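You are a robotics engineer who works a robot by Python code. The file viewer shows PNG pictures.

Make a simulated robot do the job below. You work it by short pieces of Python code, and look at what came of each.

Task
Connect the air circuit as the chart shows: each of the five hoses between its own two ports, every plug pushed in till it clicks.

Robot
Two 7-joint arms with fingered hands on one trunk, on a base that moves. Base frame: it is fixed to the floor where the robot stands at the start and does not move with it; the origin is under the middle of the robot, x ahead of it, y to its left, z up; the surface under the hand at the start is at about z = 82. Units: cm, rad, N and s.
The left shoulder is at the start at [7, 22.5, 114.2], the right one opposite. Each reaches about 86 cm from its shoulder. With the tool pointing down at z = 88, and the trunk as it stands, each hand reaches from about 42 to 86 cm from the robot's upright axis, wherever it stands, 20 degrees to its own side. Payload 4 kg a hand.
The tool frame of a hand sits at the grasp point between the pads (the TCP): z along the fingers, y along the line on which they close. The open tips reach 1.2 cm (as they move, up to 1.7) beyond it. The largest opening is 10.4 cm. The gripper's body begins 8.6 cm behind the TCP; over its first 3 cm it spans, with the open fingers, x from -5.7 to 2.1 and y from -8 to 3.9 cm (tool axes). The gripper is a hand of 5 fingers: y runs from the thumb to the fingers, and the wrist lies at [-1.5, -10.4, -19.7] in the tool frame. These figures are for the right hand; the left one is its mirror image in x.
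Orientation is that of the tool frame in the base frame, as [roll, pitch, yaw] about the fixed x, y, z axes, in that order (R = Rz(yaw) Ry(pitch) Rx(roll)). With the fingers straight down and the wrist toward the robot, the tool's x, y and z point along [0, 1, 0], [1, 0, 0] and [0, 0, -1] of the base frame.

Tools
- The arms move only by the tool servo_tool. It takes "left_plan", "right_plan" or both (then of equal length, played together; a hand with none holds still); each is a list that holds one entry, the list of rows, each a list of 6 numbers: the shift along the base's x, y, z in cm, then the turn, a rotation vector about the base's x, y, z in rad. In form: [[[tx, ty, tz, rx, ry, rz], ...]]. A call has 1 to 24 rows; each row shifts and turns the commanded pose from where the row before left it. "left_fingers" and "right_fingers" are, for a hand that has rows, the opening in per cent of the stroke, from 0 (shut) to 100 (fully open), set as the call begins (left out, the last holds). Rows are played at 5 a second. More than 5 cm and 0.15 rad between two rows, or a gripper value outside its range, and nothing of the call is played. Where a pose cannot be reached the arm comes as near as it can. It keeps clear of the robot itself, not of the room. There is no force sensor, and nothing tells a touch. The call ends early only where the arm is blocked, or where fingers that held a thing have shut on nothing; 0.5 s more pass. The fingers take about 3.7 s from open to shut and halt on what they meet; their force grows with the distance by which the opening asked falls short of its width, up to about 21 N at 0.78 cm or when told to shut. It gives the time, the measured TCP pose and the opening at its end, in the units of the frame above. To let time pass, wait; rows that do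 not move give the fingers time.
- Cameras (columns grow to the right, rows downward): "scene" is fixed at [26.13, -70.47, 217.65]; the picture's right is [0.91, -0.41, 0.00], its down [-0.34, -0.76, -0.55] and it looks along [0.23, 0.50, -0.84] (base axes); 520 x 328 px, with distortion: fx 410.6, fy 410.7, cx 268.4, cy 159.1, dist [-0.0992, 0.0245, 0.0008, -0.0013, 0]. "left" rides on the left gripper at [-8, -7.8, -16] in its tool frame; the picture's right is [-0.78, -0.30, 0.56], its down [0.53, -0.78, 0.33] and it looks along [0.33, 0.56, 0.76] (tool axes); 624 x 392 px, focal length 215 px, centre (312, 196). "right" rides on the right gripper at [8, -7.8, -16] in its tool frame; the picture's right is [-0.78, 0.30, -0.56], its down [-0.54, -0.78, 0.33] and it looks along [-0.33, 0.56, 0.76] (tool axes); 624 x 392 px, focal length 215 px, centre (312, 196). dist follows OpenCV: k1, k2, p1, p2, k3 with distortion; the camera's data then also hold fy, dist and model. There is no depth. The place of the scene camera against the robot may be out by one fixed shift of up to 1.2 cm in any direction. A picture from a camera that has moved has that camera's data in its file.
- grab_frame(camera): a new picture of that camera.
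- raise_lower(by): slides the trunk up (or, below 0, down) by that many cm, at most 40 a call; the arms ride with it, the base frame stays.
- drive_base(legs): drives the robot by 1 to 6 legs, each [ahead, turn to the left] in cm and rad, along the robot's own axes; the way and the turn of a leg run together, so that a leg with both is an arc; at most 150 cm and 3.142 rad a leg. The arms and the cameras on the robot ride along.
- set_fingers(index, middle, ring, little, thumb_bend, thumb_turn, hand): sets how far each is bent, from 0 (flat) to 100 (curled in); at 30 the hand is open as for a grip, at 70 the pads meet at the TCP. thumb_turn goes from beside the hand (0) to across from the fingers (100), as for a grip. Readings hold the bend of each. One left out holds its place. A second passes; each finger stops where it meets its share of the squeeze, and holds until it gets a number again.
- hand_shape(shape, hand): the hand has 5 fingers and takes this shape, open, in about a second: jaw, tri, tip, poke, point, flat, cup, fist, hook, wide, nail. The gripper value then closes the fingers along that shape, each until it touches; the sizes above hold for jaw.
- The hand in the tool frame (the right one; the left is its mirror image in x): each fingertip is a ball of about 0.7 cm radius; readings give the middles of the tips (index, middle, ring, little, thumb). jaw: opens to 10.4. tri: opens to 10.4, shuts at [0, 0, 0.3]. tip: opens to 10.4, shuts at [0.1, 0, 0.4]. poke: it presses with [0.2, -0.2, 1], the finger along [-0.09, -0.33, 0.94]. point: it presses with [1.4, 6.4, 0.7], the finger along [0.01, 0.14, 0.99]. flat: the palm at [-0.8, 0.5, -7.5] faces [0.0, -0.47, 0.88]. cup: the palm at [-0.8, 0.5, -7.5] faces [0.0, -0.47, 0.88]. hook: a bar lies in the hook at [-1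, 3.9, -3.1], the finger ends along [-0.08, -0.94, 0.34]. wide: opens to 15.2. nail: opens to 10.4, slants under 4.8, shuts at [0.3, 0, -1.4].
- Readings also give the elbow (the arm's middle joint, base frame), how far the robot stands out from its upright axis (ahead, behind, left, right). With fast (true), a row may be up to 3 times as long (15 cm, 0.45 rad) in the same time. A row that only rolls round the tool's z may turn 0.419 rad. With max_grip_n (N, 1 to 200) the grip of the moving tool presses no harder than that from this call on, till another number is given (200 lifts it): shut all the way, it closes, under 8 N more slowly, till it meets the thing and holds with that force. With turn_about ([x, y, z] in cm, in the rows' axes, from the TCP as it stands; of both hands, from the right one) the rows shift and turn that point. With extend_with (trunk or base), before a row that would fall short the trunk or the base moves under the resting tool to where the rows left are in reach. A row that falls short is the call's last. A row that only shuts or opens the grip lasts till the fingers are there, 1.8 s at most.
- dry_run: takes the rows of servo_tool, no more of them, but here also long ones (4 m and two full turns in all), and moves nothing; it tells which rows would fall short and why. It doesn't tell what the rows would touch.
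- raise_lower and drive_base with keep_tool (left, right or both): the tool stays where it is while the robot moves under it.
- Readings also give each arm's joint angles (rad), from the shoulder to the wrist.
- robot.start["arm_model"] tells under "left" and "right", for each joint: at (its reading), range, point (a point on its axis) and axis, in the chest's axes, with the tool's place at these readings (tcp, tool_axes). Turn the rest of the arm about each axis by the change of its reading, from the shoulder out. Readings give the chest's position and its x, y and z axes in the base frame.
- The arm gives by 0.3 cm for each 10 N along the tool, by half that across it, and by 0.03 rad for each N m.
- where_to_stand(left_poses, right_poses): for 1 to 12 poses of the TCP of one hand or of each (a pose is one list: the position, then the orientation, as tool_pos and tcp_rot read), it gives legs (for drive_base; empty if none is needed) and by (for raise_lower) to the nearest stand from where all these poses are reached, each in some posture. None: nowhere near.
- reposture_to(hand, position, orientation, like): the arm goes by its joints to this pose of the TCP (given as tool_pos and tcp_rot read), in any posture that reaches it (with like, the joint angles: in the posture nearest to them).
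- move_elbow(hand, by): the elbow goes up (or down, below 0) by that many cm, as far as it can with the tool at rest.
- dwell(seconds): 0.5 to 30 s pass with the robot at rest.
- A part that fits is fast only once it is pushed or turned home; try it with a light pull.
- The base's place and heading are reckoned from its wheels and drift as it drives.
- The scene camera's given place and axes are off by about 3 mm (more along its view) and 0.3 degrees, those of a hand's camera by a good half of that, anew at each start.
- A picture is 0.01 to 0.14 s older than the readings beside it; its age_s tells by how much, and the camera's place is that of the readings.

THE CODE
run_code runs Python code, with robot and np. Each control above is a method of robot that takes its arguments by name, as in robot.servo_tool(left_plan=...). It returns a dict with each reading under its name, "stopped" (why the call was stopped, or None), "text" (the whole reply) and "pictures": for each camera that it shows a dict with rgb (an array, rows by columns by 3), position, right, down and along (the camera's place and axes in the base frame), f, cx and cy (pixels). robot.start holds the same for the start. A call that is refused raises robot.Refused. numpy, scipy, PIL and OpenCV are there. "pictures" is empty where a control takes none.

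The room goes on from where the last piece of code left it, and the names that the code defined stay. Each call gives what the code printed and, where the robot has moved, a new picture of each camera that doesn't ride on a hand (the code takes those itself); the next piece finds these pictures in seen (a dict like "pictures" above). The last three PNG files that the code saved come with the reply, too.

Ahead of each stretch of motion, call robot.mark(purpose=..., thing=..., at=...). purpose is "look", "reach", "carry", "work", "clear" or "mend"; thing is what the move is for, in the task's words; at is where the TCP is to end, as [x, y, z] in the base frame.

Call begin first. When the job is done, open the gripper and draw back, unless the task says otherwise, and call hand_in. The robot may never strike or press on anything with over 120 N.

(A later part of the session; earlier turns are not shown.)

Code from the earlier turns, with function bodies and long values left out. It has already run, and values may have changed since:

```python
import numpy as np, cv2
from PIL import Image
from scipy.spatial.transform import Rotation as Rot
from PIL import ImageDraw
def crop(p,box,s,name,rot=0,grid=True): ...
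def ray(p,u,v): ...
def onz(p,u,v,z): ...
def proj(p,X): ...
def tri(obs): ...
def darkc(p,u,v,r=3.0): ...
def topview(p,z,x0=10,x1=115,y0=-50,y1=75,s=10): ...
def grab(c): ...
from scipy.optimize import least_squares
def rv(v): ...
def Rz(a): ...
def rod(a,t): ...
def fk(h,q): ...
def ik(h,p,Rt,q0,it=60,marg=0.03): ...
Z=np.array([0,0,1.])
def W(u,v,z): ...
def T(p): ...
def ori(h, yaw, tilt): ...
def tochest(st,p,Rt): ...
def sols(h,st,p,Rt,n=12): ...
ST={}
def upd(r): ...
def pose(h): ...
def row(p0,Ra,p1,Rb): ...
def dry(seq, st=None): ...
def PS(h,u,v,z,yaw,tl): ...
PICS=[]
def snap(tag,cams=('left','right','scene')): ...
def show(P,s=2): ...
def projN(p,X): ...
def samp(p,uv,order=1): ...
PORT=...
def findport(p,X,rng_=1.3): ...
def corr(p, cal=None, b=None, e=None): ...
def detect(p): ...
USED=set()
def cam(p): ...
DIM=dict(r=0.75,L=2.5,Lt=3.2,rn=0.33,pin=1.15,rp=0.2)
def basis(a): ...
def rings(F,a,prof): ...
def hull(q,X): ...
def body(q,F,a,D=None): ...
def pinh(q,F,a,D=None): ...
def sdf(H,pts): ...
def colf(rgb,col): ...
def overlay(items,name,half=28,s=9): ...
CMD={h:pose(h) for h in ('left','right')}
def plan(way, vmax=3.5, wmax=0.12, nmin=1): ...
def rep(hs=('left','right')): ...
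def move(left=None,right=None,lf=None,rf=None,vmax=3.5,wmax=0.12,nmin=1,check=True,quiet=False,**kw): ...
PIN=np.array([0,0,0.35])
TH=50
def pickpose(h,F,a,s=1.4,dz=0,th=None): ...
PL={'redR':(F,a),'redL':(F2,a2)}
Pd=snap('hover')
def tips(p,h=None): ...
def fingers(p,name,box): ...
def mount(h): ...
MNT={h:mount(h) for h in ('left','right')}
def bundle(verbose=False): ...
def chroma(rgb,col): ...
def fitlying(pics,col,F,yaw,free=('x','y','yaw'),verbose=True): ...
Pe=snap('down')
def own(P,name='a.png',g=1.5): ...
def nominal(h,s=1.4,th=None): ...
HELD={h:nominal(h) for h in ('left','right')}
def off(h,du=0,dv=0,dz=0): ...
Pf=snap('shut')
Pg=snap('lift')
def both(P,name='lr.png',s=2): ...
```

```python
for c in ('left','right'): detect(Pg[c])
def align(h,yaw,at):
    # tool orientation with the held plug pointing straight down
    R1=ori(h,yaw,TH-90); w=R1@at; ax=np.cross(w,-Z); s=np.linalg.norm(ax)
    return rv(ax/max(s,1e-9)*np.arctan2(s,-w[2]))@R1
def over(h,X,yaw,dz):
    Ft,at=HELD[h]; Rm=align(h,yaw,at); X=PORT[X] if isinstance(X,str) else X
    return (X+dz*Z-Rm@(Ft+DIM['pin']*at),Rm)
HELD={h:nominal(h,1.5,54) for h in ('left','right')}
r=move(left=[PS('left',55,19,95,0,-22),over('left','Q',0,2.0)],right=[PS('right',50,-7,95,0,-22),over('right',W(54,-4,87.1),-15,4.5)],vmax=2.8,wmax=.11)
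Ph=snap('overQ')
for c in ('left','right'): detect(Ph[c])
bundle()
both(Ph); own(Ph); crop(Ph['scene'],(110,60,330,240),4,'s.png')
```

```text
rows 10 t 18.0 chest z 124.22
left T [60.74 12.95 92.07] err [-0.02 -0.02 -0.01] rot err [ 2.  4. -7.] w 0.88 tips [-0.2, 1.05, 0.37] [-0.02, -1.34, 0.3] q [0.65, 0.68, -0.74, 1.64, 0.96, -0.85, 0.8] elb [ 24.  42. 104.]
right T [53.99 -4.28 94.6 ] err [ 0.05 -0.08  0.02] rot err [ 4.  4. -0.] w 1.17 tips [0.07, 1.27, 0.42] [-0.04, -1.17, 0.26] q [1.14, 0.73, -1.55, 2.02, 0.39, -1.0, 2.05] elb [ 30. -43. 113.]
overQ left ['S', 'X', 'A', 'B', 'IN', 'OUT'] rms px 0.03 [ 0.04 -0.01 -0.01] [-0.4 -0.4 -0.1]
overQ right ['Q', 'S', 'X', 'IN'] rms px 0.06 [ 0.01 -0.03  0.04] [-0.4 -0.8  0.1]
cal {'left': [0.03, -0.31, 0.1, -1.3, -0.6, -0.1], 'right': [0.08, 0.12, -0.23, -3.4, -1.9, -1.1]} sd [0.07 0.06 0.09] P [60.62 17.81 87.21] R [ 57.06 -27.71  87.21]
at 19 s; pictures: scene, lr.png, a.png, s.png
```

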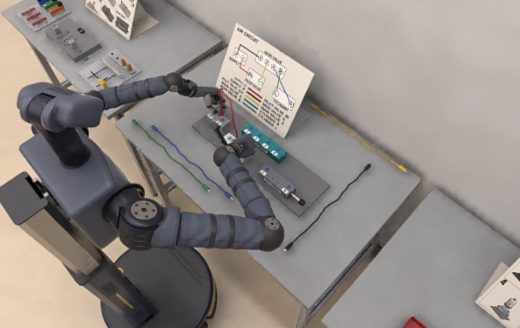

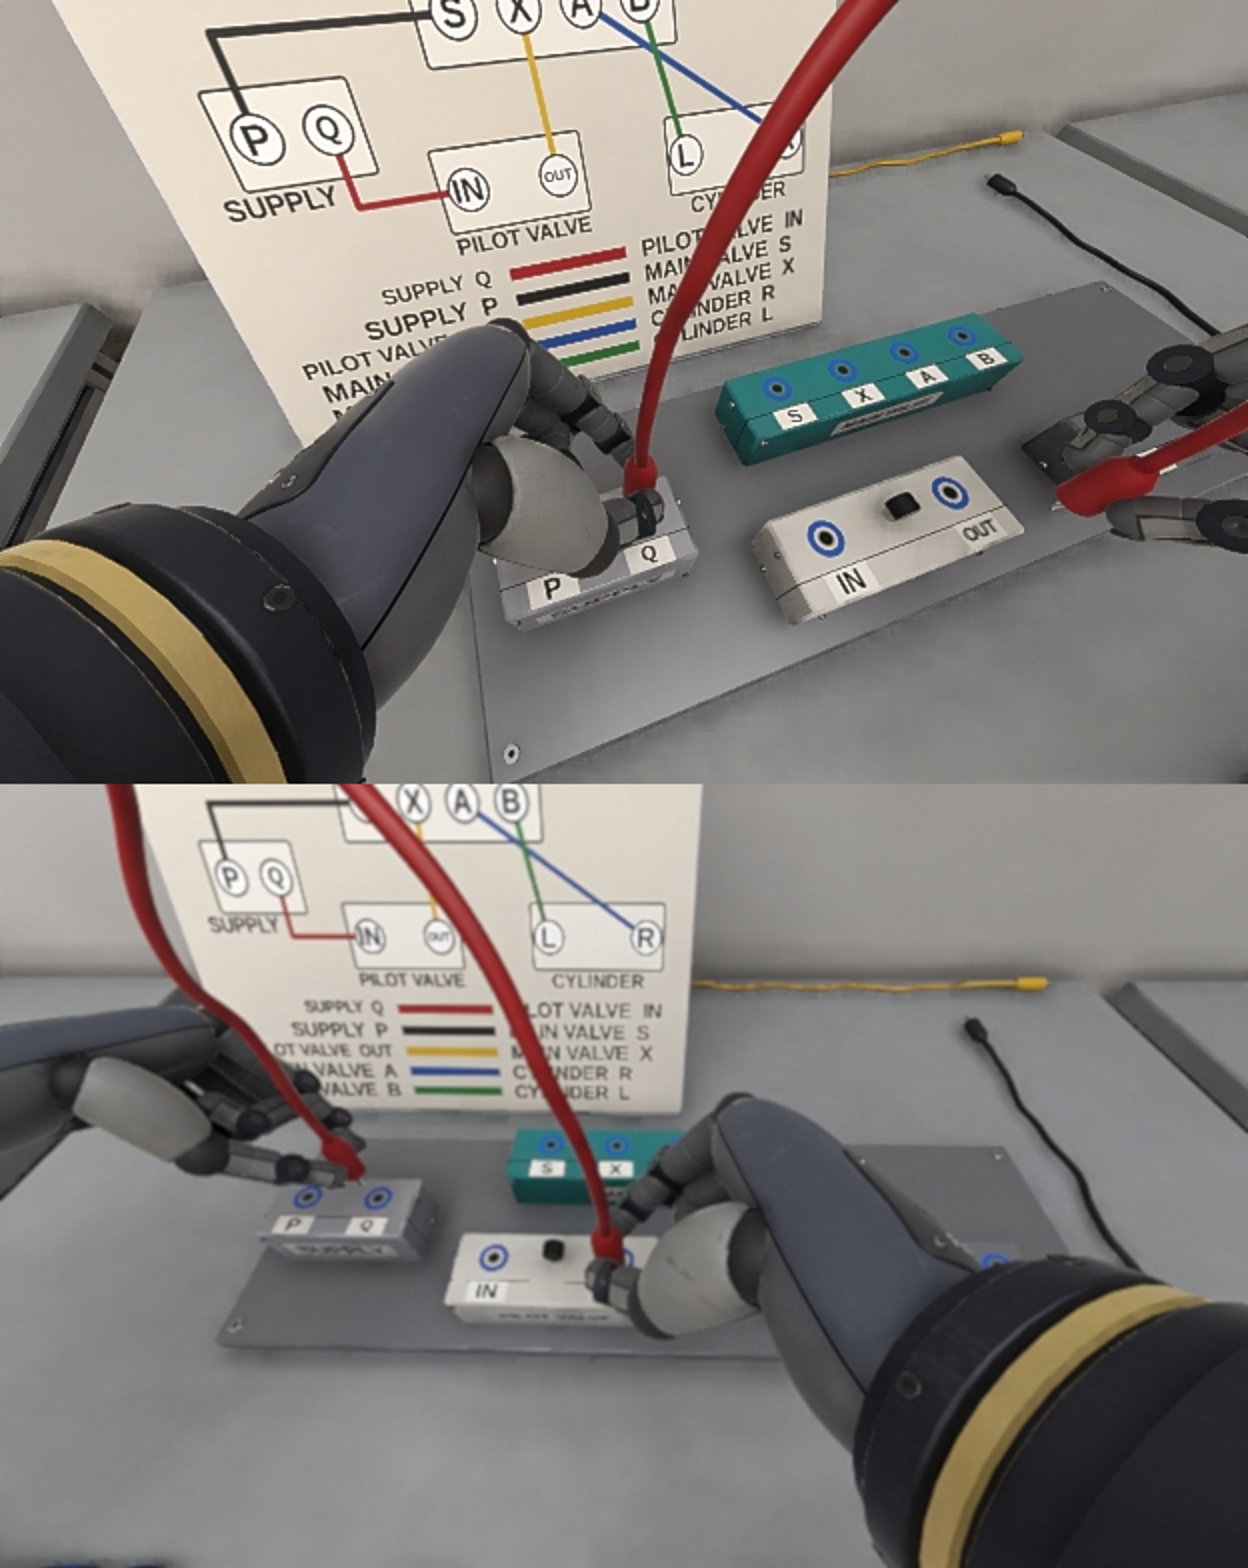

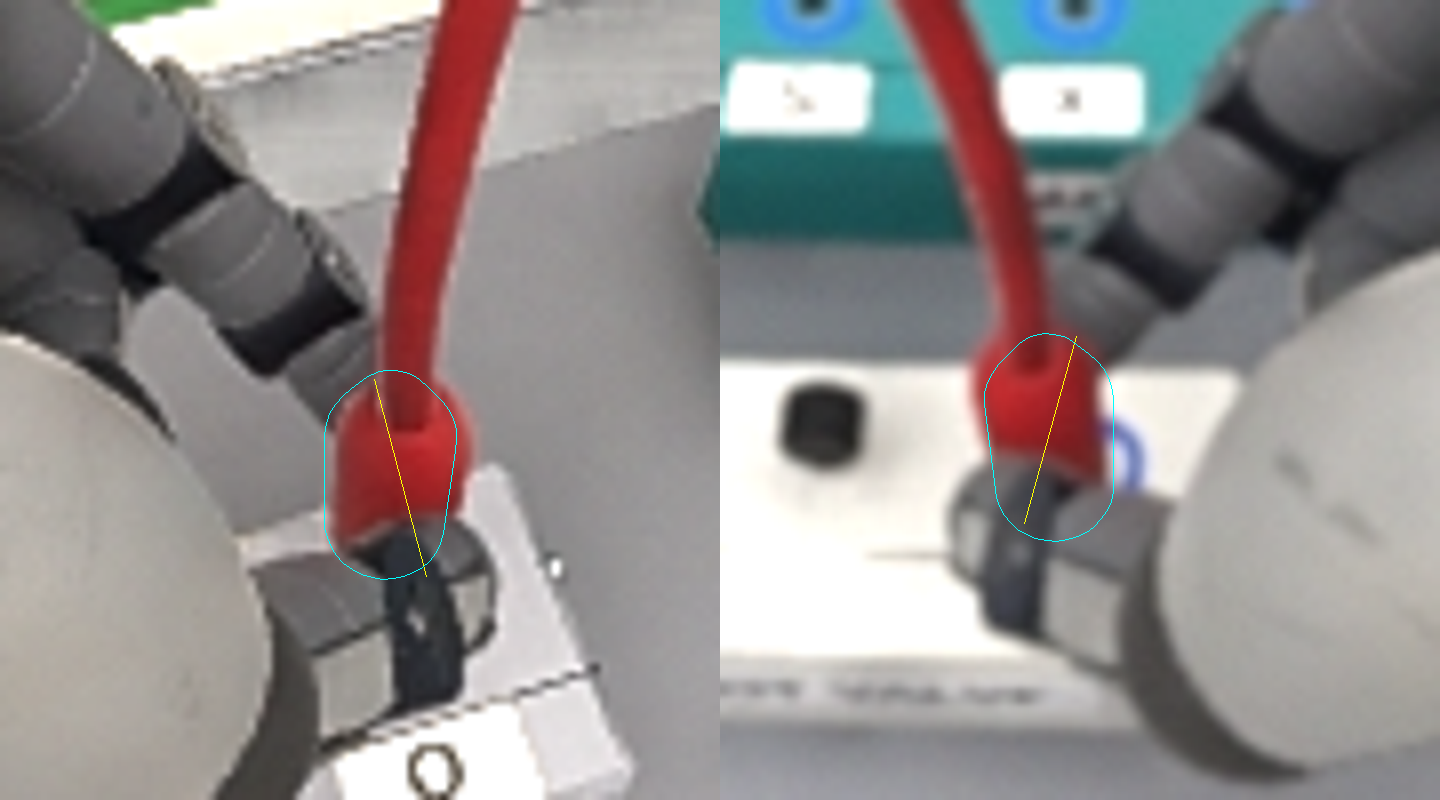

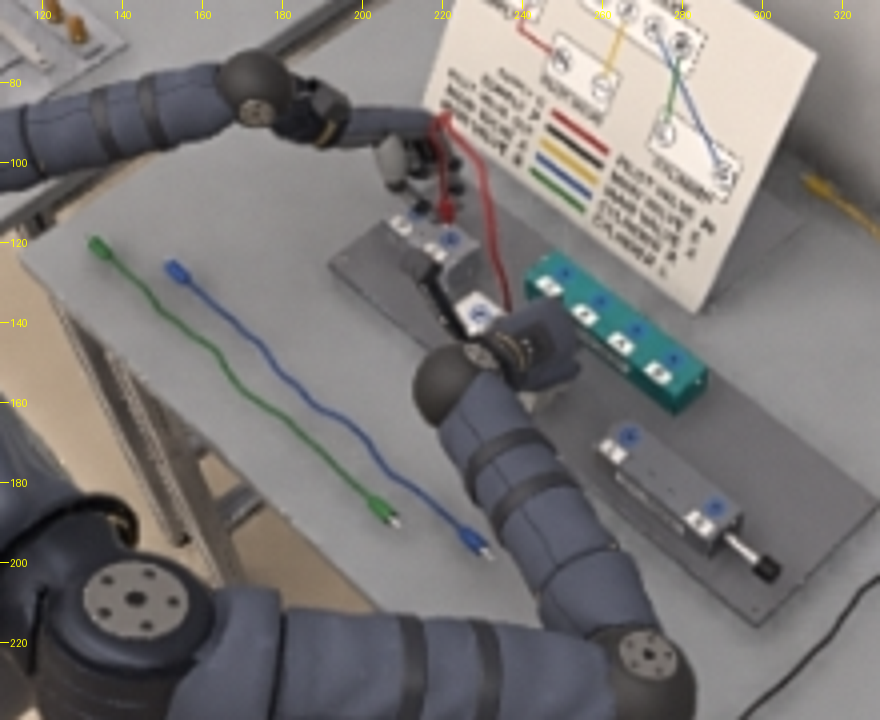

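```python
from scipy.ndimage import maximum_filter
def toolpose(p):
    # tool pose of the hand that carries this camera, as refined by the ports it sees
    q=cam(p); m=corr(MNT[p['cam']]); Mw=np.stack([q['right'],q['down'],q['along']],1); Mt=np.stack([m['right'],m['down'],m['along']],1)
    Rm=Rot.from_matrix(Mw@Mt.T).as_matrix(); return q['position']-Rm@m['position'],Rm
sph=np.array([[np.cos(a)*np.cos(b),np.sin(a)*np.cos(b),np.sin(b)] for a in np.linspace(0,6.28,14) for b in np.linspace(-1.5,1.5,8)])
def fitheld(P,h,col,pin=None,prior=None,setit=True,cams=('left','right'),pts3=()):
    tp,tR=toolpose(P[h]); F0,a0=HELD[h] if prior is None else prior; _,b1,b2=basis(a0); C0=F0-1.5*a0
    def un(x):
        a=a0+x[3]*b1+x[4]*b2; a/=np.linalg.norm(a); return C0+x[:3]+1.5*a,a
    x=np.zeros(7)
    for soft in (2.0,1.0,0.8):
        Ft,at=un(x); F,a=tp+tR@Ft,tR@at; data=[]
        for c in cams:
            p=P[c]; q=cam(p)
            if (F-q['position'])@q['along']<5: continue
            H=body(q,F,a); lo=np.maximum(H.min(0)-9,0).astype(int); hi=np.minimum(H.max(0)+9,[623,391]).astype(int)
            if (hi<=lo).any(): continue
            ys,xs=np.mgrid[lo[1]:hi[1]+1,lo[0]:hi[0]+1]; pts=np.stack([xs.ravel(),ys.ravel()],1); d=sdf(H,pts)
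            if col!='black':
                cf=colf(p['rgb'],col); cf=cf-np.clip(np.median(cf[pts[:,1],pts[:,0]][d>3]),-8,8); fg=np.maximum(maximum_filter(cf,5),0.55*np.median(cf[pts[:,1],pts[:,0]][d<-1]))
                al=np.clip(cf/fg,0,1)[pts[:,1],pts[:,0]]
            else:
                g=p['rgb'].astype(float).mean(2); fg=np.percentile(g[pts[:,1],pts[:,0]][d<-1],40); bg=np.maximum(maximum_filter(g,5),fg+30)
                al=np.clip((bg-g)/(bg-fg),0,1)[pts[:,1],pts[:,0]]
            occ=np.zeros(len(pts),bool); cen=F-1.5*a
            for t0,dr,rr in (([0,-1.35,0.25],[0,-1.6,-4.5],0.95),([0,1.3,0.35],[0.2,1.6,-2.6],0.8)):
                A=tp+tR@np.array(t0); B=A+tR@np.array(dr)
                if np.linalg.norm(A-q['position'])<np.linalg.norm(cen-q['position'])+0.1: occ|=sdf(hull(q,np.vstack([A+rr*sph,B+rr*sph])),pts)<1
            hose=(sdf(hull(q,rings(F,a,[(3,.32),(4.5,.45),(7,.7)])),pts)<1.5)
            k=(np.abs(d)<2+2*soft)&~hose; data.append((c,q,pts[k],al[k],occ[k]))
        def res(x):
            Ft,at=un(x); F,a=tp+tR@Ft,tR@at; out=[]
            for c,q,pts,al,occ in data:
                d=sdf(body(q,F,a),pts)+x[5+(c=='right')]; e=1/(1+np.exp(np.clip(d/soft*1.7,-30,30)))-al
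                out.append(np.where(occ,np.minimum(e,0)*(col!='black')*.5,e))
            for c,uv in (pin or {}).items(): out.append((projN(cam(P[c]),F+DIM['pin']*a)-uv)*0.6)
            for c,s_,uv in pts3: out.append((projN(cam(P[c]),F-s_*a)-uv)*0.6)
            out.append(x/[.5,.3,.5,.2,.2,.5,.5]*0.15); return np.concatenate(out)
        o=least_squares(res,x,loss='soft_l1',f_scale=.3); x=o.x
    Ft,at=un(x); F,a=tp+tR@Ft,tR@at
    print(h,'in tool: centre',(Ft-1.5*at).round(2),'theta',round(np.degrees(np.arctan2(at[2],abs(at[0]))),1),'ytilt',round(np.degrees(np.arcsin(at[1])),1),'| tip',T(F+DIM['pin']*a).round(2),'lean deg',np.degrees(T(a)[:2]).round(1),'off',x[5:].round(2),'rms',np.sqrt((o.fun**2).mean()).round(2))
    if setit: HELD[h]=(Ft,at)
    return F,a
MNT={h:mount(h) for h in ('left','right')}
FL,aL=fitheld(Ph,'left','red'); FR,aR=fitheld(Ph,'right','red')
print(T(PORT['Q']))
overlay([(Ph['left'],FL,aL),(Ph['right'],FL,aL,[PORT['Q']]),(Ph['scene'],FL,aL,[PORT['Q']]),(Ph['right'],FR,aR),(Ph['left'],FR,aR)],'a.png')
```

```text
left [ -7.923  -7.9   -16.002] [0.073 0.073 0.053] [1.612 1.5   1.273]
right [  8.033  -7.833 -16.058] [0.073 0.087 0.079] [0.875 1.044 0.894]
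left in tool: centre [-0.11 -0.09  0.36] theta 51.3 ytilt -2.2 | tip [60.58 12.88 89.23] lean deg [-2.3  2.9] off [-0.05  0.07] rms 0.08
right in tool: centre [0.21 0.06 0.31] theta 52.0 ytilt -0.7 | tip [53.97 -4.02 91.7 ] lean deg [-1.4 -1.5] off [-0.07  0.43] rms 0.09
[60.698 12.811 87.214]
at 19 s; pictures: a.png
```

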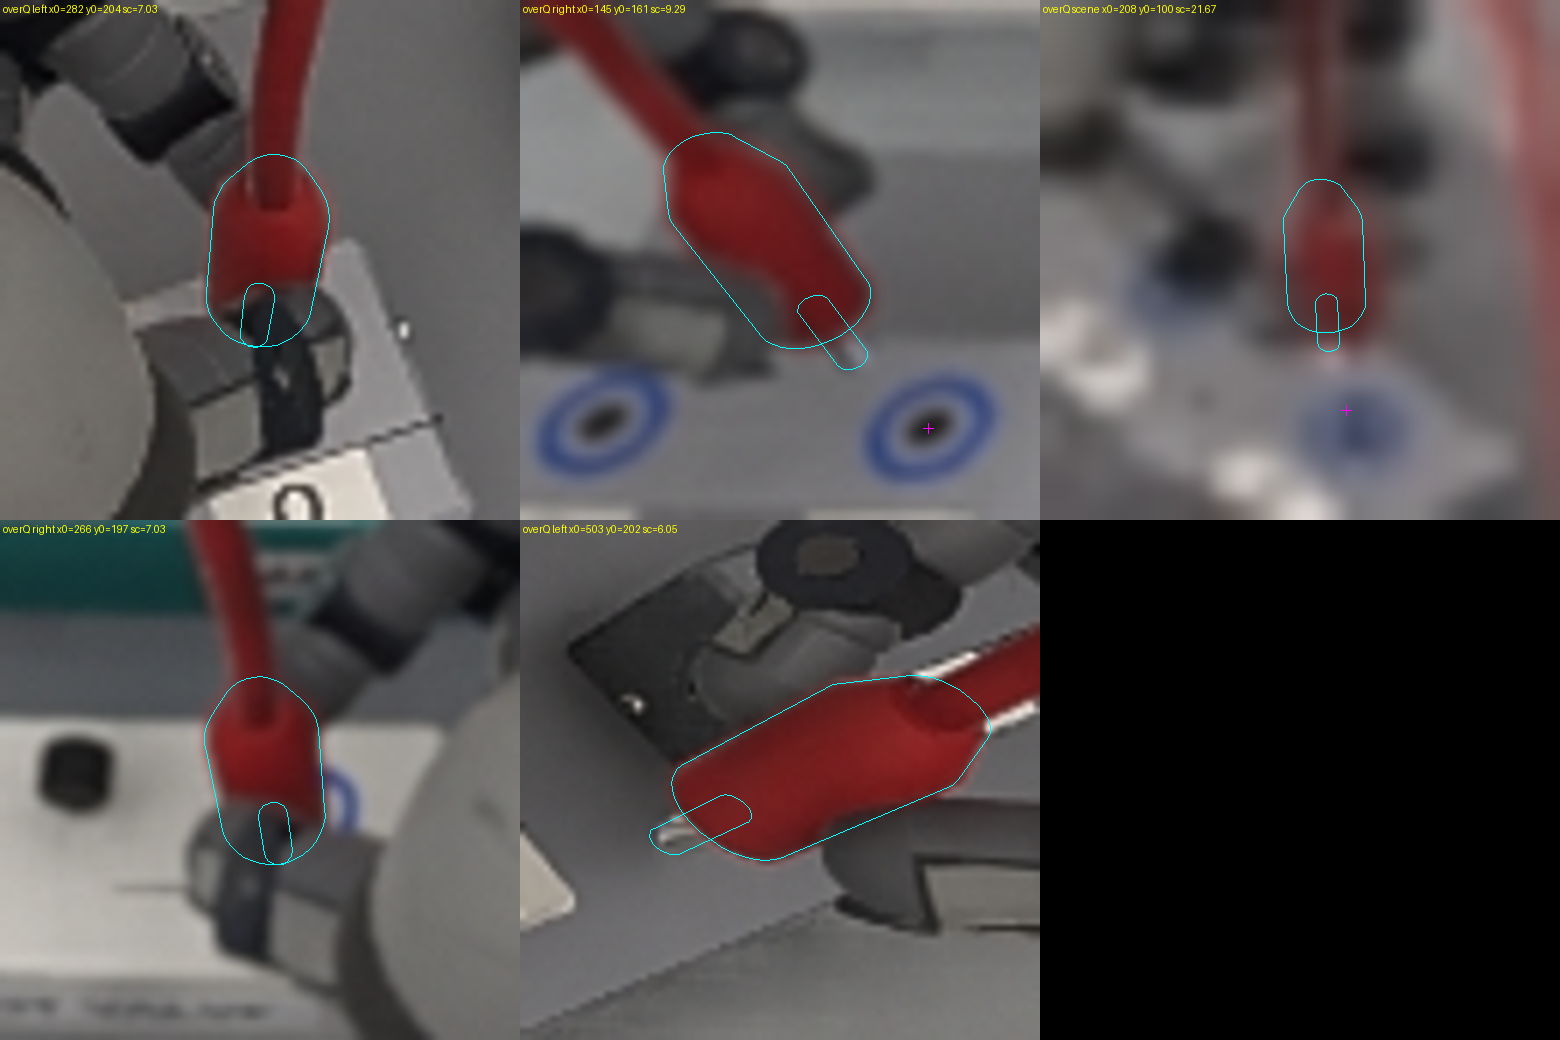

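```python
def toward(h,F,a,port,dz,g=1.0):
    tip=F+DIM['pin']*a; ax=np.cross(a,-Z); s=np.linalg.norm(ax); dR=rv(g*ax/max(s,1e-9)*np.arctan2(s,-a[2]))
    p,Rm=CMD[h]; return (PORT[port]+dz*Z+dR@(p-tip),dR@Rm)
def look(tag,h,col,port,other=False,name='a.png',**kw):
    P=snap(tag)
    for c in ('left','right'): detect(P[c])
    bundle()
    F,a=fitheld(P,h,col,**kw); print('tip - port',T(F+DIM['pin']*a-PORT[port]).round(2))
    it=[(P[c],F,a,[PORT[port]]) for c in ('left','right')]
    if other:
        o='left' if h=='right' else 'right'; F2,a2=fitheld(P,o,col); it+=[(P[h],F2,a2)]
    overlay(it,name)
    return P,F,a
r=move(left=toward('left',FL,aL,'Q',0.3),vmax=0.8,nmin=3)
P1,FL,aL=look('nearQ','left','red','Q')
```

```text
rows 4 t 20.1 chest z 124.22
left T [60.85 13.04 90.55] err [ 0.08 -0.    0.2 ] rot err [-2. -1.  8.] w 0.87 tips [-0.11, 1.08, 0.47] [-0.02, -1.34, 0.3] q [0.58, 0.68, -0.73, 1.61, 0.98, -0.73, 0.76] elb [ 23.  42. 103.]
nearQ left ['S', 'X', 'A', 'B', 'IN', 'OUT'] rms px 0.03 [-0.03  0.05 -0.03] [ 0.9  0.1 -0.9]
nearQ right ['X', 'IN'] rms px 0.03 [ 0.01 -0.01  0.02] [-0.1 -0.5 -0.1]
cal {'left': [0.0, -0.31, 0.1, -1.5, -0.3, 0.0], 'right': [0.08, 0.1, -0.25, -3.5, -2.0, -1.3]} sd [0.06 0.05 0.08] P [60.6  17.82 87.24] R [ 57.05 -27.69  87.24]
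left in tool: centre [-0.17 -0.06  0.28] theta 50.9 ytilt -2.2 | tip [60.81 12.81 87.64] lean deg [0.1 0. ] off [0.2  0.08] rms 0.08
tip - port [ 0.13 -0.01  0.4 ]
at 21 s; pictures: scene, a.png
```

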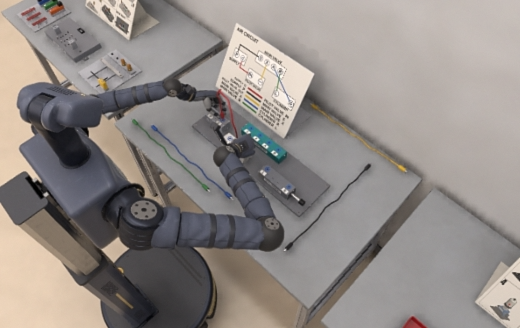

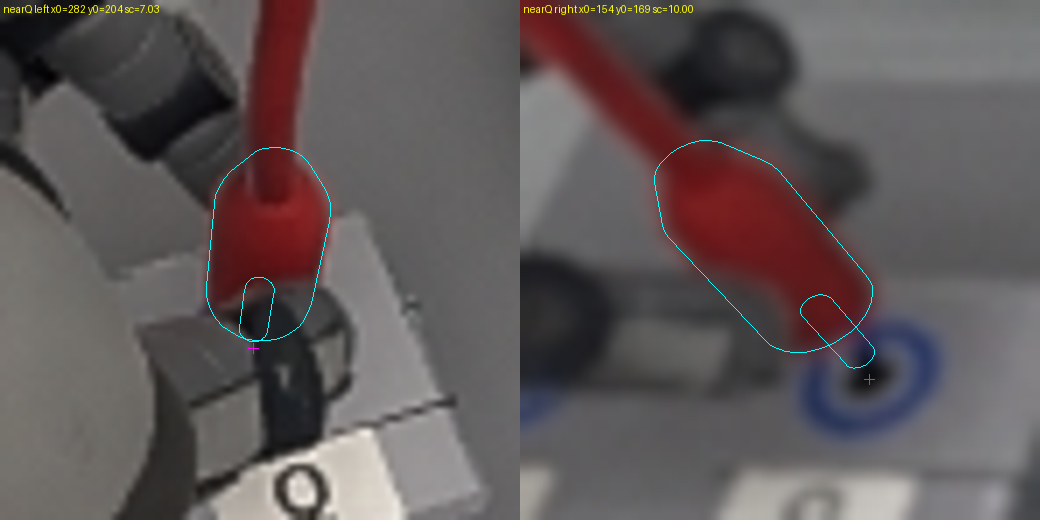

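```python
USED.add('Q')
robot.mark(purpose="work",thing="red hose plug into supply Q",at=(PORT['Q']+[0,0,1.7]).round(1).tolist())
r=move(left=[off('left',-0.1,0,-0.3),off('left',-0.1,0,-1.1)],vmax=0.4)
P1,FL,aL=look('inQ','left','red','Q')
```

```text
rows 4 t 21.9 chest z 124.22
left T [60.75 12.95 89.53] err [ 0.08 -0.09  0.28] rot err [-6. -4.  5.] w 0.97 tips [-0.11, 1.08, 0.47] [-0.13, -1.14, 0.23] q [0.57, 0.67, -0.73, 1.6, 0.98, -0.7, 0.74] elb [ 23.  42. 103.]
inQ left ['S', 'X', 'A', 'B', 'IN', 'OUT'] rms px 0.02 [-0.03  0.04 -0.03] [0.6 0.3 0.2]
inQ right ['S', 'X', 'IN'] rms px 4.39 [-0.01 -0.   -0.07] [-0.9  1.3 -0.5]
cal {'left': [-0.0, -0.31, 0.08, -1.2, -0.4, 0.1], 'right': [0.09, 0.11, -0.26, -3.4, -1.6, -0.9]} sd [0.06 0.05 0.07] P [60.6  17.8  87.27] R [ 57.04 -27.7   87.28]
left in tool: centre [-0.31 -0.11  0.16] theta 49.1 ytilt -3.4 | tip [60.6  12.81 86.91] lean deg [-0.8  1.8] off [0.03 0.08] rms 0.08
tip - port [-0.08  0.01 -0.37]
at 22 s; pictures: scene, a.png
```

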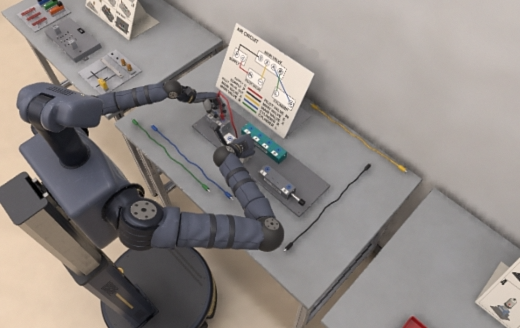

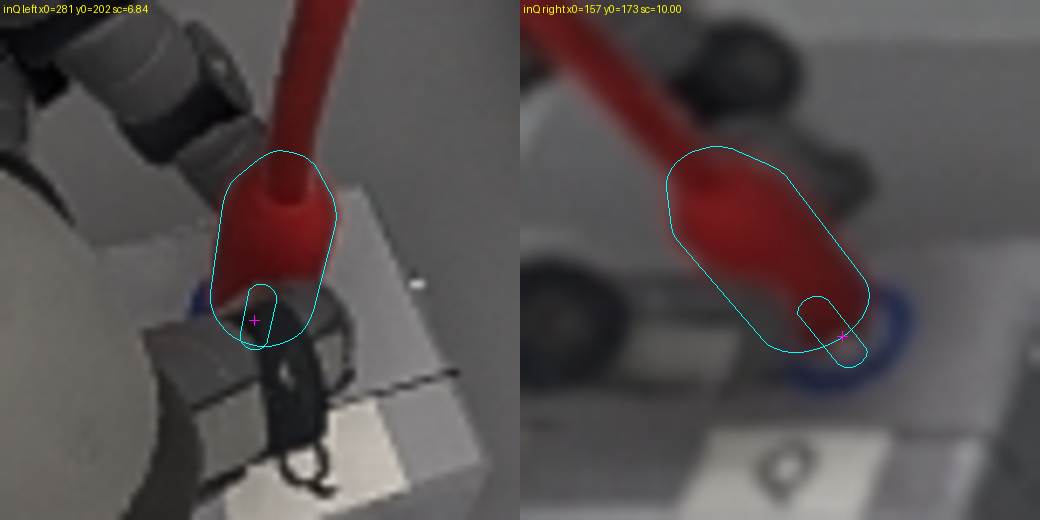

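```python
def prune():
    n=0
    for p in PICS:
        if p['cam']!='scene' and p.get('obs'):
            q=cam(p)
            for k in list(p['obs']):
                if np.linalg.norm(projN(q,PORT[k])-p['obs'][k])>0.6: del p['obs'][k]; n+=1
    return n
def detect(p,rng_=0.5):
    p['obs']={}; q=cam(p)
    for k,X in PORT.items():
        if k in USED: continue
        f=findport(q,X,rng_)
        if f: p['obs'][k]=f[0]
    return p['obs']
import io,contextlib
def rebundle():
    with contextlib.redirect_stdout(io.StringIO()) as b:
        bundle()
        if prune(): bundle()
def look(tag,h,col,port,other=False,name='a.png',**kw):
    P=snap(tag)
    for c in ('left','right'): detect(P[c])
    rebundle(); print('ports seen',[len(P[c]['obs']) for c in ('left','right')])
    F,a=fitheld(P,h,col,**kw); print('tip - port',T(F+DIM['pin']*a-PORT[port]).round(2),'face - port',T(F-PORT[port]).round(2),'tcp seen',T(toolpose(P[h])[0]).round(2))
    it=[(P[c],F,a,[PORT[port]]) for c in ('left','right')]
    if other:
        o='left' if h=='right' else 'right'; F2,a2=fitheld(P,o,col); it+=[(P[h],F2,a2)]
    overlay(it,name)
    return P,F,a
prune(); rebundle(); fitheld(P1,'left','red')
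r=move(left=off('left',0.04,0,-0.6),vmax=0.3)
P1,FL,aL=look('inQ2','left','red','Q')
```

```text
left in tool: centre [-0.33 -0.13  0.11] theta 49.1 ytilt -3.3 | tip [60.57 12.82 86.96] lean deg [-0.8  1.8] off [0.07 0.09] rms 0.08
rows 4 t 23.3 chest z 124.27
left T [60.8  13.02 89.14] err [ 0.09 -0.03  0.49] rot err [-5. -6.  5.] w 0.84 tips [-0.11, 1.08, 0.47] [-0.13, -1.14, 0.23] q [0.56, 0.67, -0.73, 1.58, 0.98, -0.7, 0.74] elb [ 23.  42. 103.]
ports seen [6, 2]
left in tool: centre [-0.32 -0.1   0.1 ] theta 48.8 ytilt -4.9 | tip [60.6  12.86 86.68] lean deg [-2.1  1.9] off [ 0.13 -0.  ] rms 0.07
tip - port [-0.09  0.06 -0.59] face - port [-0.05  0.02  0.61] tcp seen [60.81 13.08 89.26]
at 23 s; pictures: scene, a.png
```

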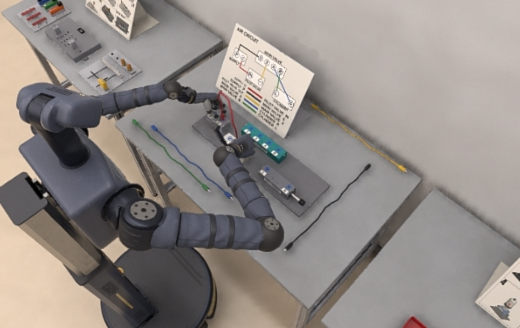

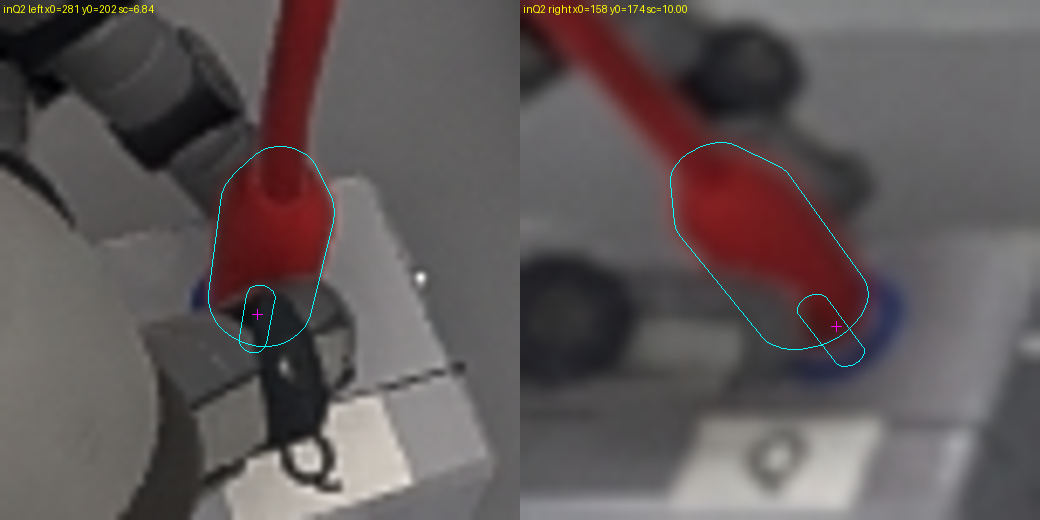

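```python
def bright(p,g=1.7):
    q=dict(p); q['rgb']=np.clip(p['rgb']*g,0,255).astype('u1'); return q
crop(bright(P1['right']),(50,110,230,250),7,'a.png'); crop(bright(P1['left']),(240,160,370,310),6,'b.png'); crop(bright(P1['scene'],1.3),(185,85,255,140),14,'c.png')
print(ST['left_fingertips'],ST['left_bend'])
```

```text
[[-0.11, 1.08, 0.47], [0.9, -0.21, -5.81], [2.49, -0.54, -6.57], [3.69, -0.65, -7.13], [-0.13, -1.14, 0.23]] [66.0, 100.0, 100.0, 100.0, 66.0, 100.0]
at 23 s; pictures: a.png, b.png, c.png
```

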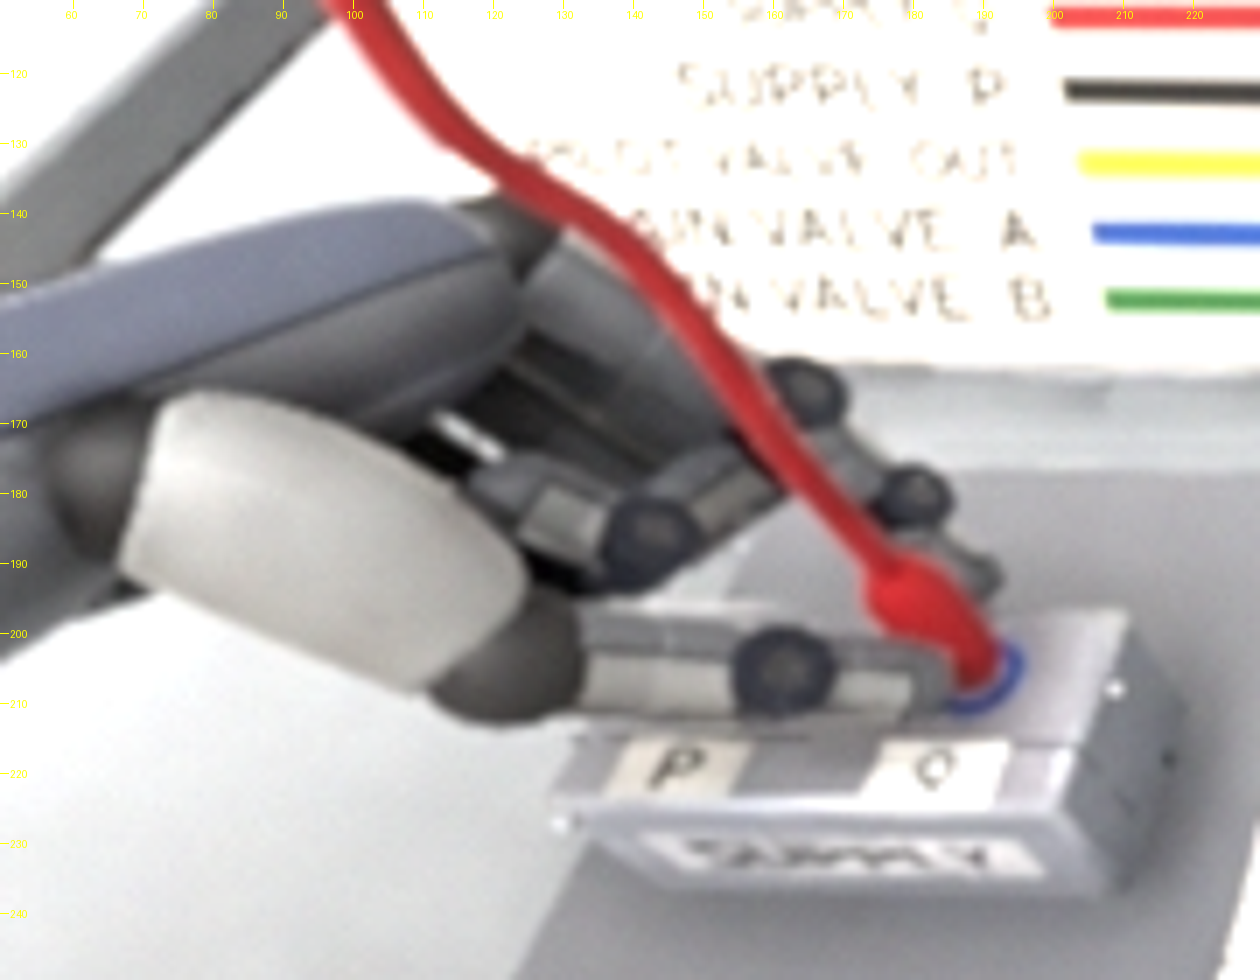

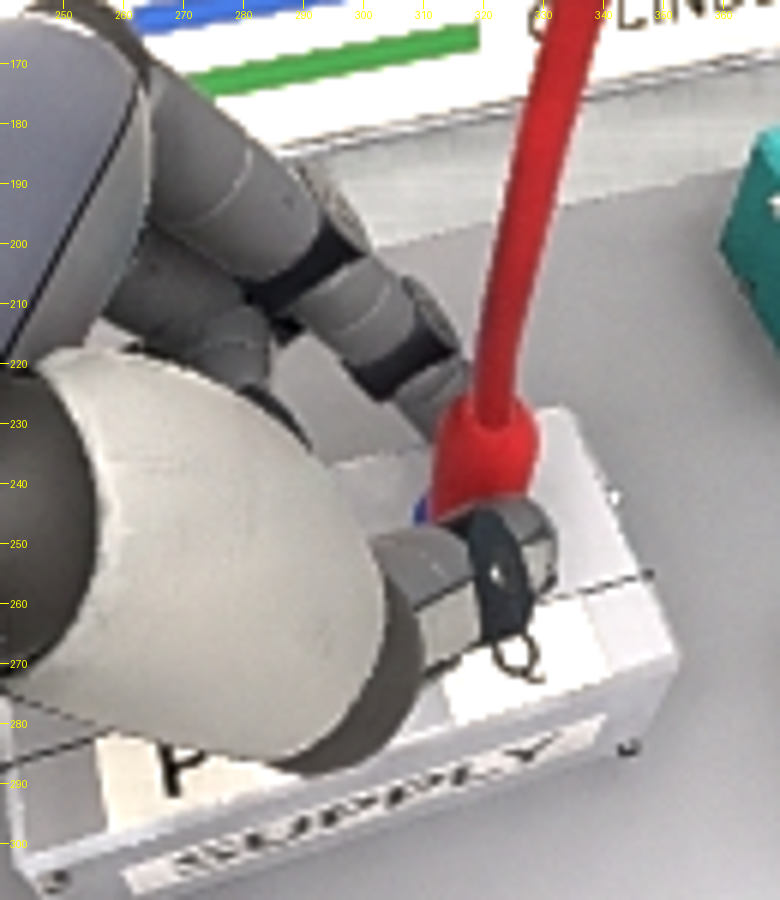

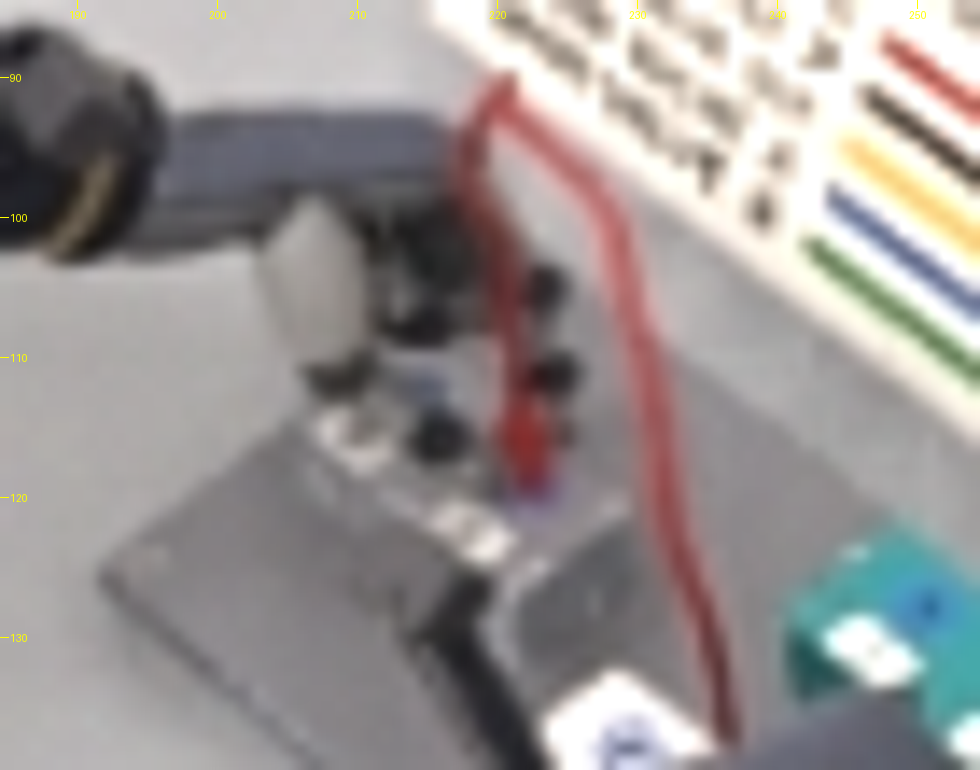

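```python
r=move(left=off('left',-0.03,0.03,-0.6),vmax=0.3)
P1,FL,aL=look('inQ3','left','red','Q')
```

```text
rows 4 t 24.5 chest z 124.27
left T [60.8  13.06 88.75] err [ 0.13 -0.01  0.7 ] rot err [ -8. -11.   4.] w 0.85 tips [-0.11, 1.08, 0.47] [-0.21, -1.21, 0.27] q [0.56, 0.67, -0.73, 1.57, 0.98, -0.68, 0.72] elb [ 23.  42. 102.]
ports seen [6, 2]
left in tool: centre [-0.37 -0.07  0.09] theta 49.6 ytilt -5.3 | tip [60.61 12.86 86.25] lean deg [-2.5  1.1] off [0.24 0.22] rms 0.08
tip - port [-0.07  0.06 -1.05] face - port [-0.01  0.04  0.15] tcp seen [60.8  13.15 88.78]
at 25 s; pictures: scene, a.png
```

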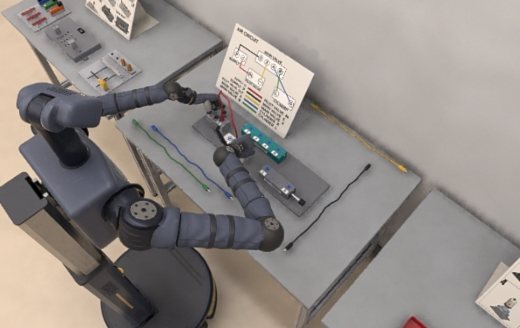

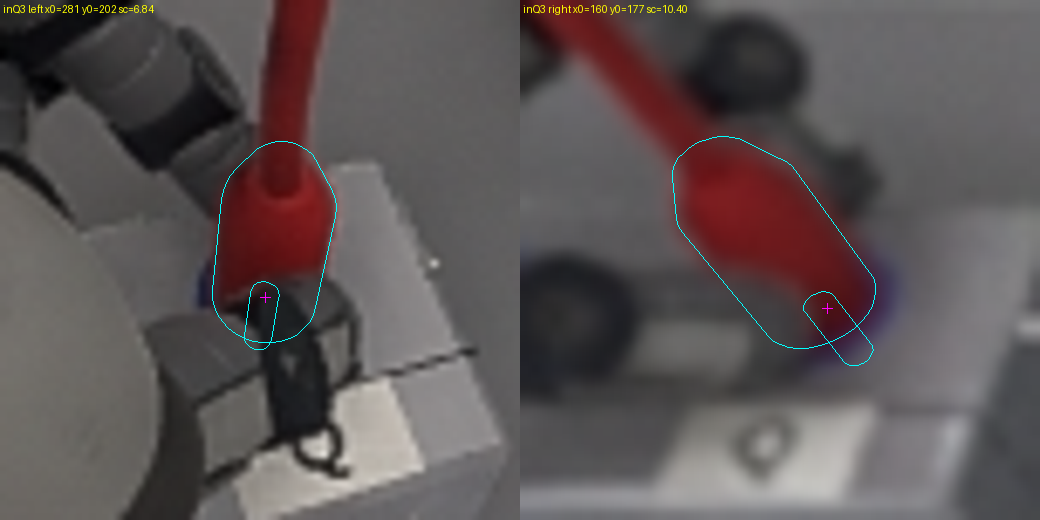

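```python
r=move(left=off('left',0,0,-0.45),vmax=0.3)
P1,FL,aL=look('inQ4','left','red','Q')
```

```text
rows 3 t 25.3 chest z 124.18
left T [60.86 12.97 88.5 ] err [ 0.19 -0.1   0.9 ] rot err [ -8. -12.   6.] w 0.88 tips [-0.11, 1.08, 0.47] [-0.21, -1.21, 0.27] q [0.56, 0.67, -0.73, 1.57, 0.99, -0.67, 0.72] elb [ 23.  42. 102.]
ports seen [6, 2]
left in tool: centre [-0.45 -0.12 -0.05] theta 48.9 ytilt -5.4 | tip [60.57 12.86 86.27] lean deg [-2.3  1.5] off [0.31 0.15] rms 0.08
tip - port [-0.11  0.07 -1.04] face - port [-0.06  0.04  0.16] tcp seen [60.82 13.1  88.65]
at 25 s; pictures: scene, a.png
```

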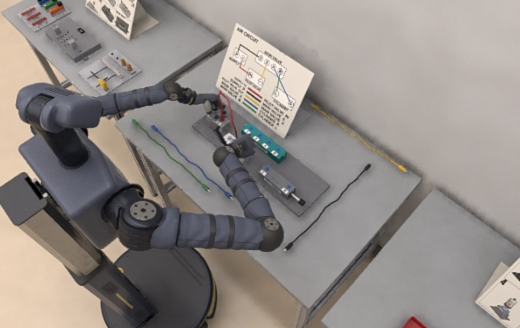

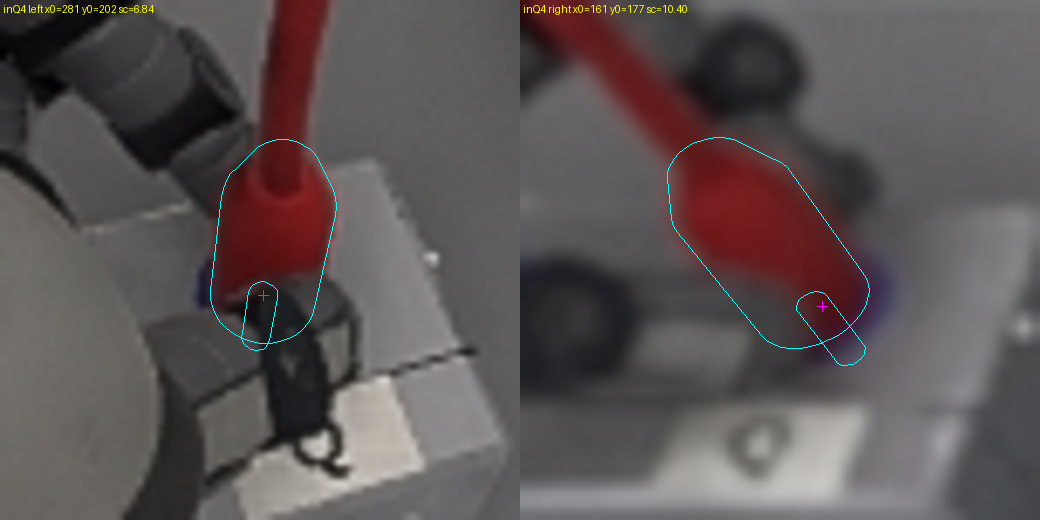

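```python
r=move(left=off('left',0.03,-0.03,1.7),vmax=0.5)
P1,FL,aL=look('pullQ','left','red','Q',other=True)
```

```text
rows 5 t 26.8 chest z 124.18
left T [60.69 12.97 88.99] err [-0.01 -0.07 -0.31] rot err [0. 4. 4.] w 0.8 tips [-0.11, 1.08, 0.47] [0.23, -1.25, 0.24] q [0.56, 0.67, -0.73, 1.59, 0.97, -0.71, 0.74] elb [ 23.  42. 102.]
ports seen [6, 2]
left in tool: centre [-0.08 -0.15  0.18] theta 51.8 ytilt -0.7 | tip [60.66 12.79 86.27] lean deg [ 1.4 -0.7] off [0.32 0.18] rms 0.08
tip - port [-0.03  0.   -1.04] face - port [-0.06  0.02  0.16] tcp seen [60.74 13.   89.06]
right in tool: centre [0.17 0.05 0.31] theta 50.9 ytilt -1.3 | tip [53.99 -4.1  91.73] lean deg [-2.3 -2.4] off [-0.18  0.43] rms 0.09
at 27 s; pictures: scene, a.png
```

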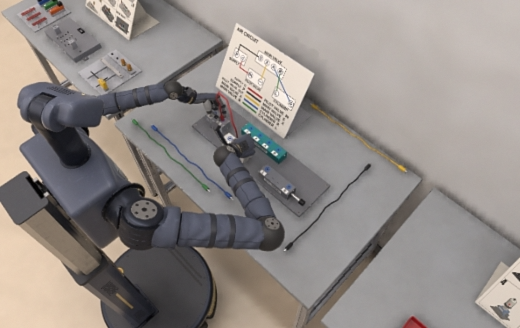

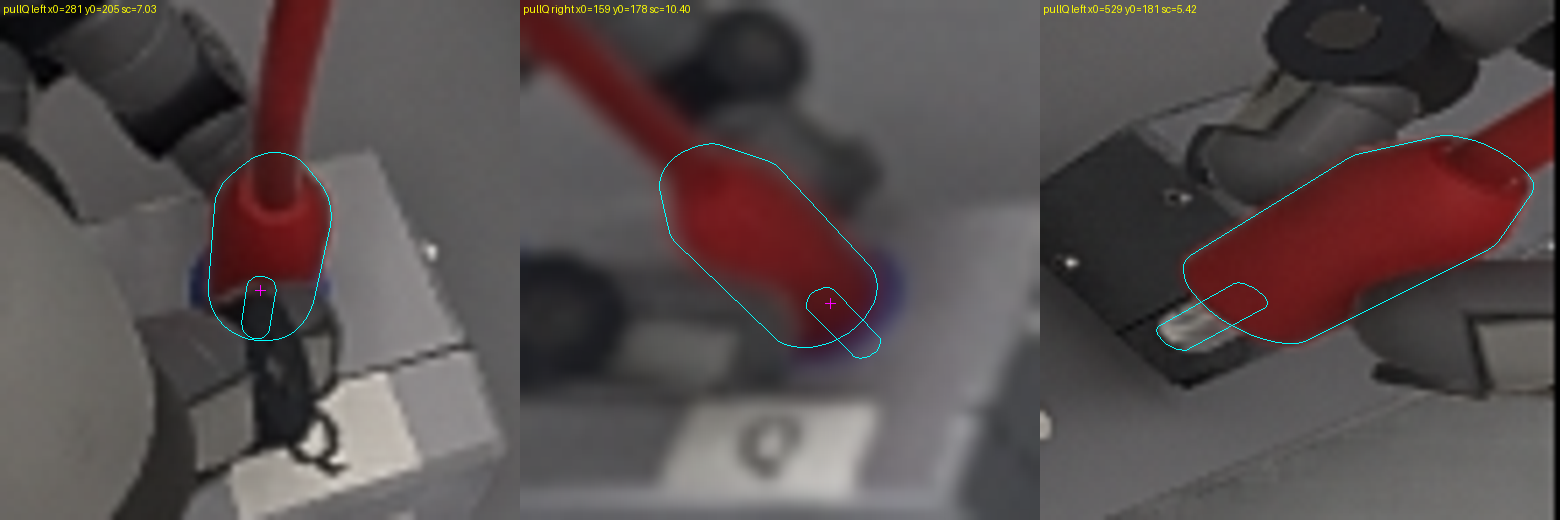

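```python
Pq={p['cam']:p for p in PICS if p['tag']=='inQ2'}
tp,tR=toolpose(Pq['left'])
def intool(uv,x):
    o,d=ray(cam(Pq['right']),*uv); o=tR.T@(o-tp); d=tR.T@d; return o+d*(x-o[0])/d[0]
for nm,uv,x in [('mid DIP',(142,187),0.1),('mid PIP',(160,177),0.1),('idx PIP',(164,166),-1.2),('idx DIP',(180,181),-1.0),('thumb IP',(161,205),-1.0),('thumb MCP',(121,204),0),('idx MCP',(120,143),-1)]: print(nm,intool(uv,x))
print('knob top',T(tri([(cam(Pd['right']),368,73),(cam(Ph['left']),453,251),(cam(Ph['right']),276.5,230.5)])[0]))
```

```text
mid DIP [ 0.1   -0.58  -4.209]
mid PIP [ 0.1    1.616 -3.066]
idx PIP [-1.2    2.55  -3.401]
idx DIP [-1.     1.669 -1.048]
thumb IP [-1.    -2.343 -1.837]
thumb MCP [ 0.    -3.396 -5.123]
idx MCP [-1.     2.895 -8.106]
knob top [56.583 -0.297 89.179]
at 27 s; pictures: none, as the robot has not moved
```

```python
robot.mark(purpose="clear",thing="red hose plug in supply Q",at=W(59,21,94).round(1).tolist())
r=move(left=off('left',0,0,-0.25),lf=32,nmin=1)
robot.mark(purpose="carry",thing="red hose plug to pilot valve IN",at=(PORT['IN']+[0,0,3.5]).round(1).tolist())
r=move(left=[off('left',0,3,2.5),PS('left',60,20.5,93,-15,-40),PS('left',60,20.8,93,-15,-40)],right=[over('right',W(54.7,-1.5,87.3),-27,4.2),over('right','IN',-50,2.2),over('right','IN',-50,0.6)],vmax=2.0,wmax=.1)
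P1,FR,aR=look('nearIN','right','red','IN'); both(P1)
```

```text
rows 1 t 28.3 chest z 124.2
left T [60.51 13.12 88.91] err [-0.19  0.07 -0.14] rot err [-1. -1.  6.] w 3.14 tips [-0.02, 2.41, 0.38] [0.05, -2.58, 0.32] q [0.56, 0.67, -0.73, 1.59, 0.97, -0.7, 0.74] elb [ 22.  42. 102.]
rows 8 t 31.0 chest z 124.2
left T [59.98 20.66 92.91] err [-0.02 -0.14 -0.09] rot err [-8. -2.  4.] w 3.24 tips [-0.02, 2.41, 0.38] [0.01, -2.5, 0.32] q [0.67, 0.78, -0.65, 1.4, 1.6, -0.94, 0.1] elb [ 23.  45. 106.]
right T [56.11  3.48 90.9 ] err [-0.13 -0.08  0.16] rot err [-1. -3.  3.] w 1.29 tips [0.07, 1.27, 0.42] [-0.02, -1.06, 0.18] q [0.98, 0.22, -1.52, 1.71, 0.06, -1.64, 2.54] elb [ 34. -28. 106.]
ports seen [5, 7]
right in tool: centre [0.18 0.08 0.25] theta 53.2 ytilt -4.1 | tip [56.43  3.74 88.07] lean deg [0.1 3.5] off [-0.09  0.08] rms 0.1
tip - port [-0.08  0.02  0.74] face - port [-0.08 -0.06  1.94] tcp seen [56.14  3.44 90.84]
at 31 s; pictures: scene, a.png, lr.png
```

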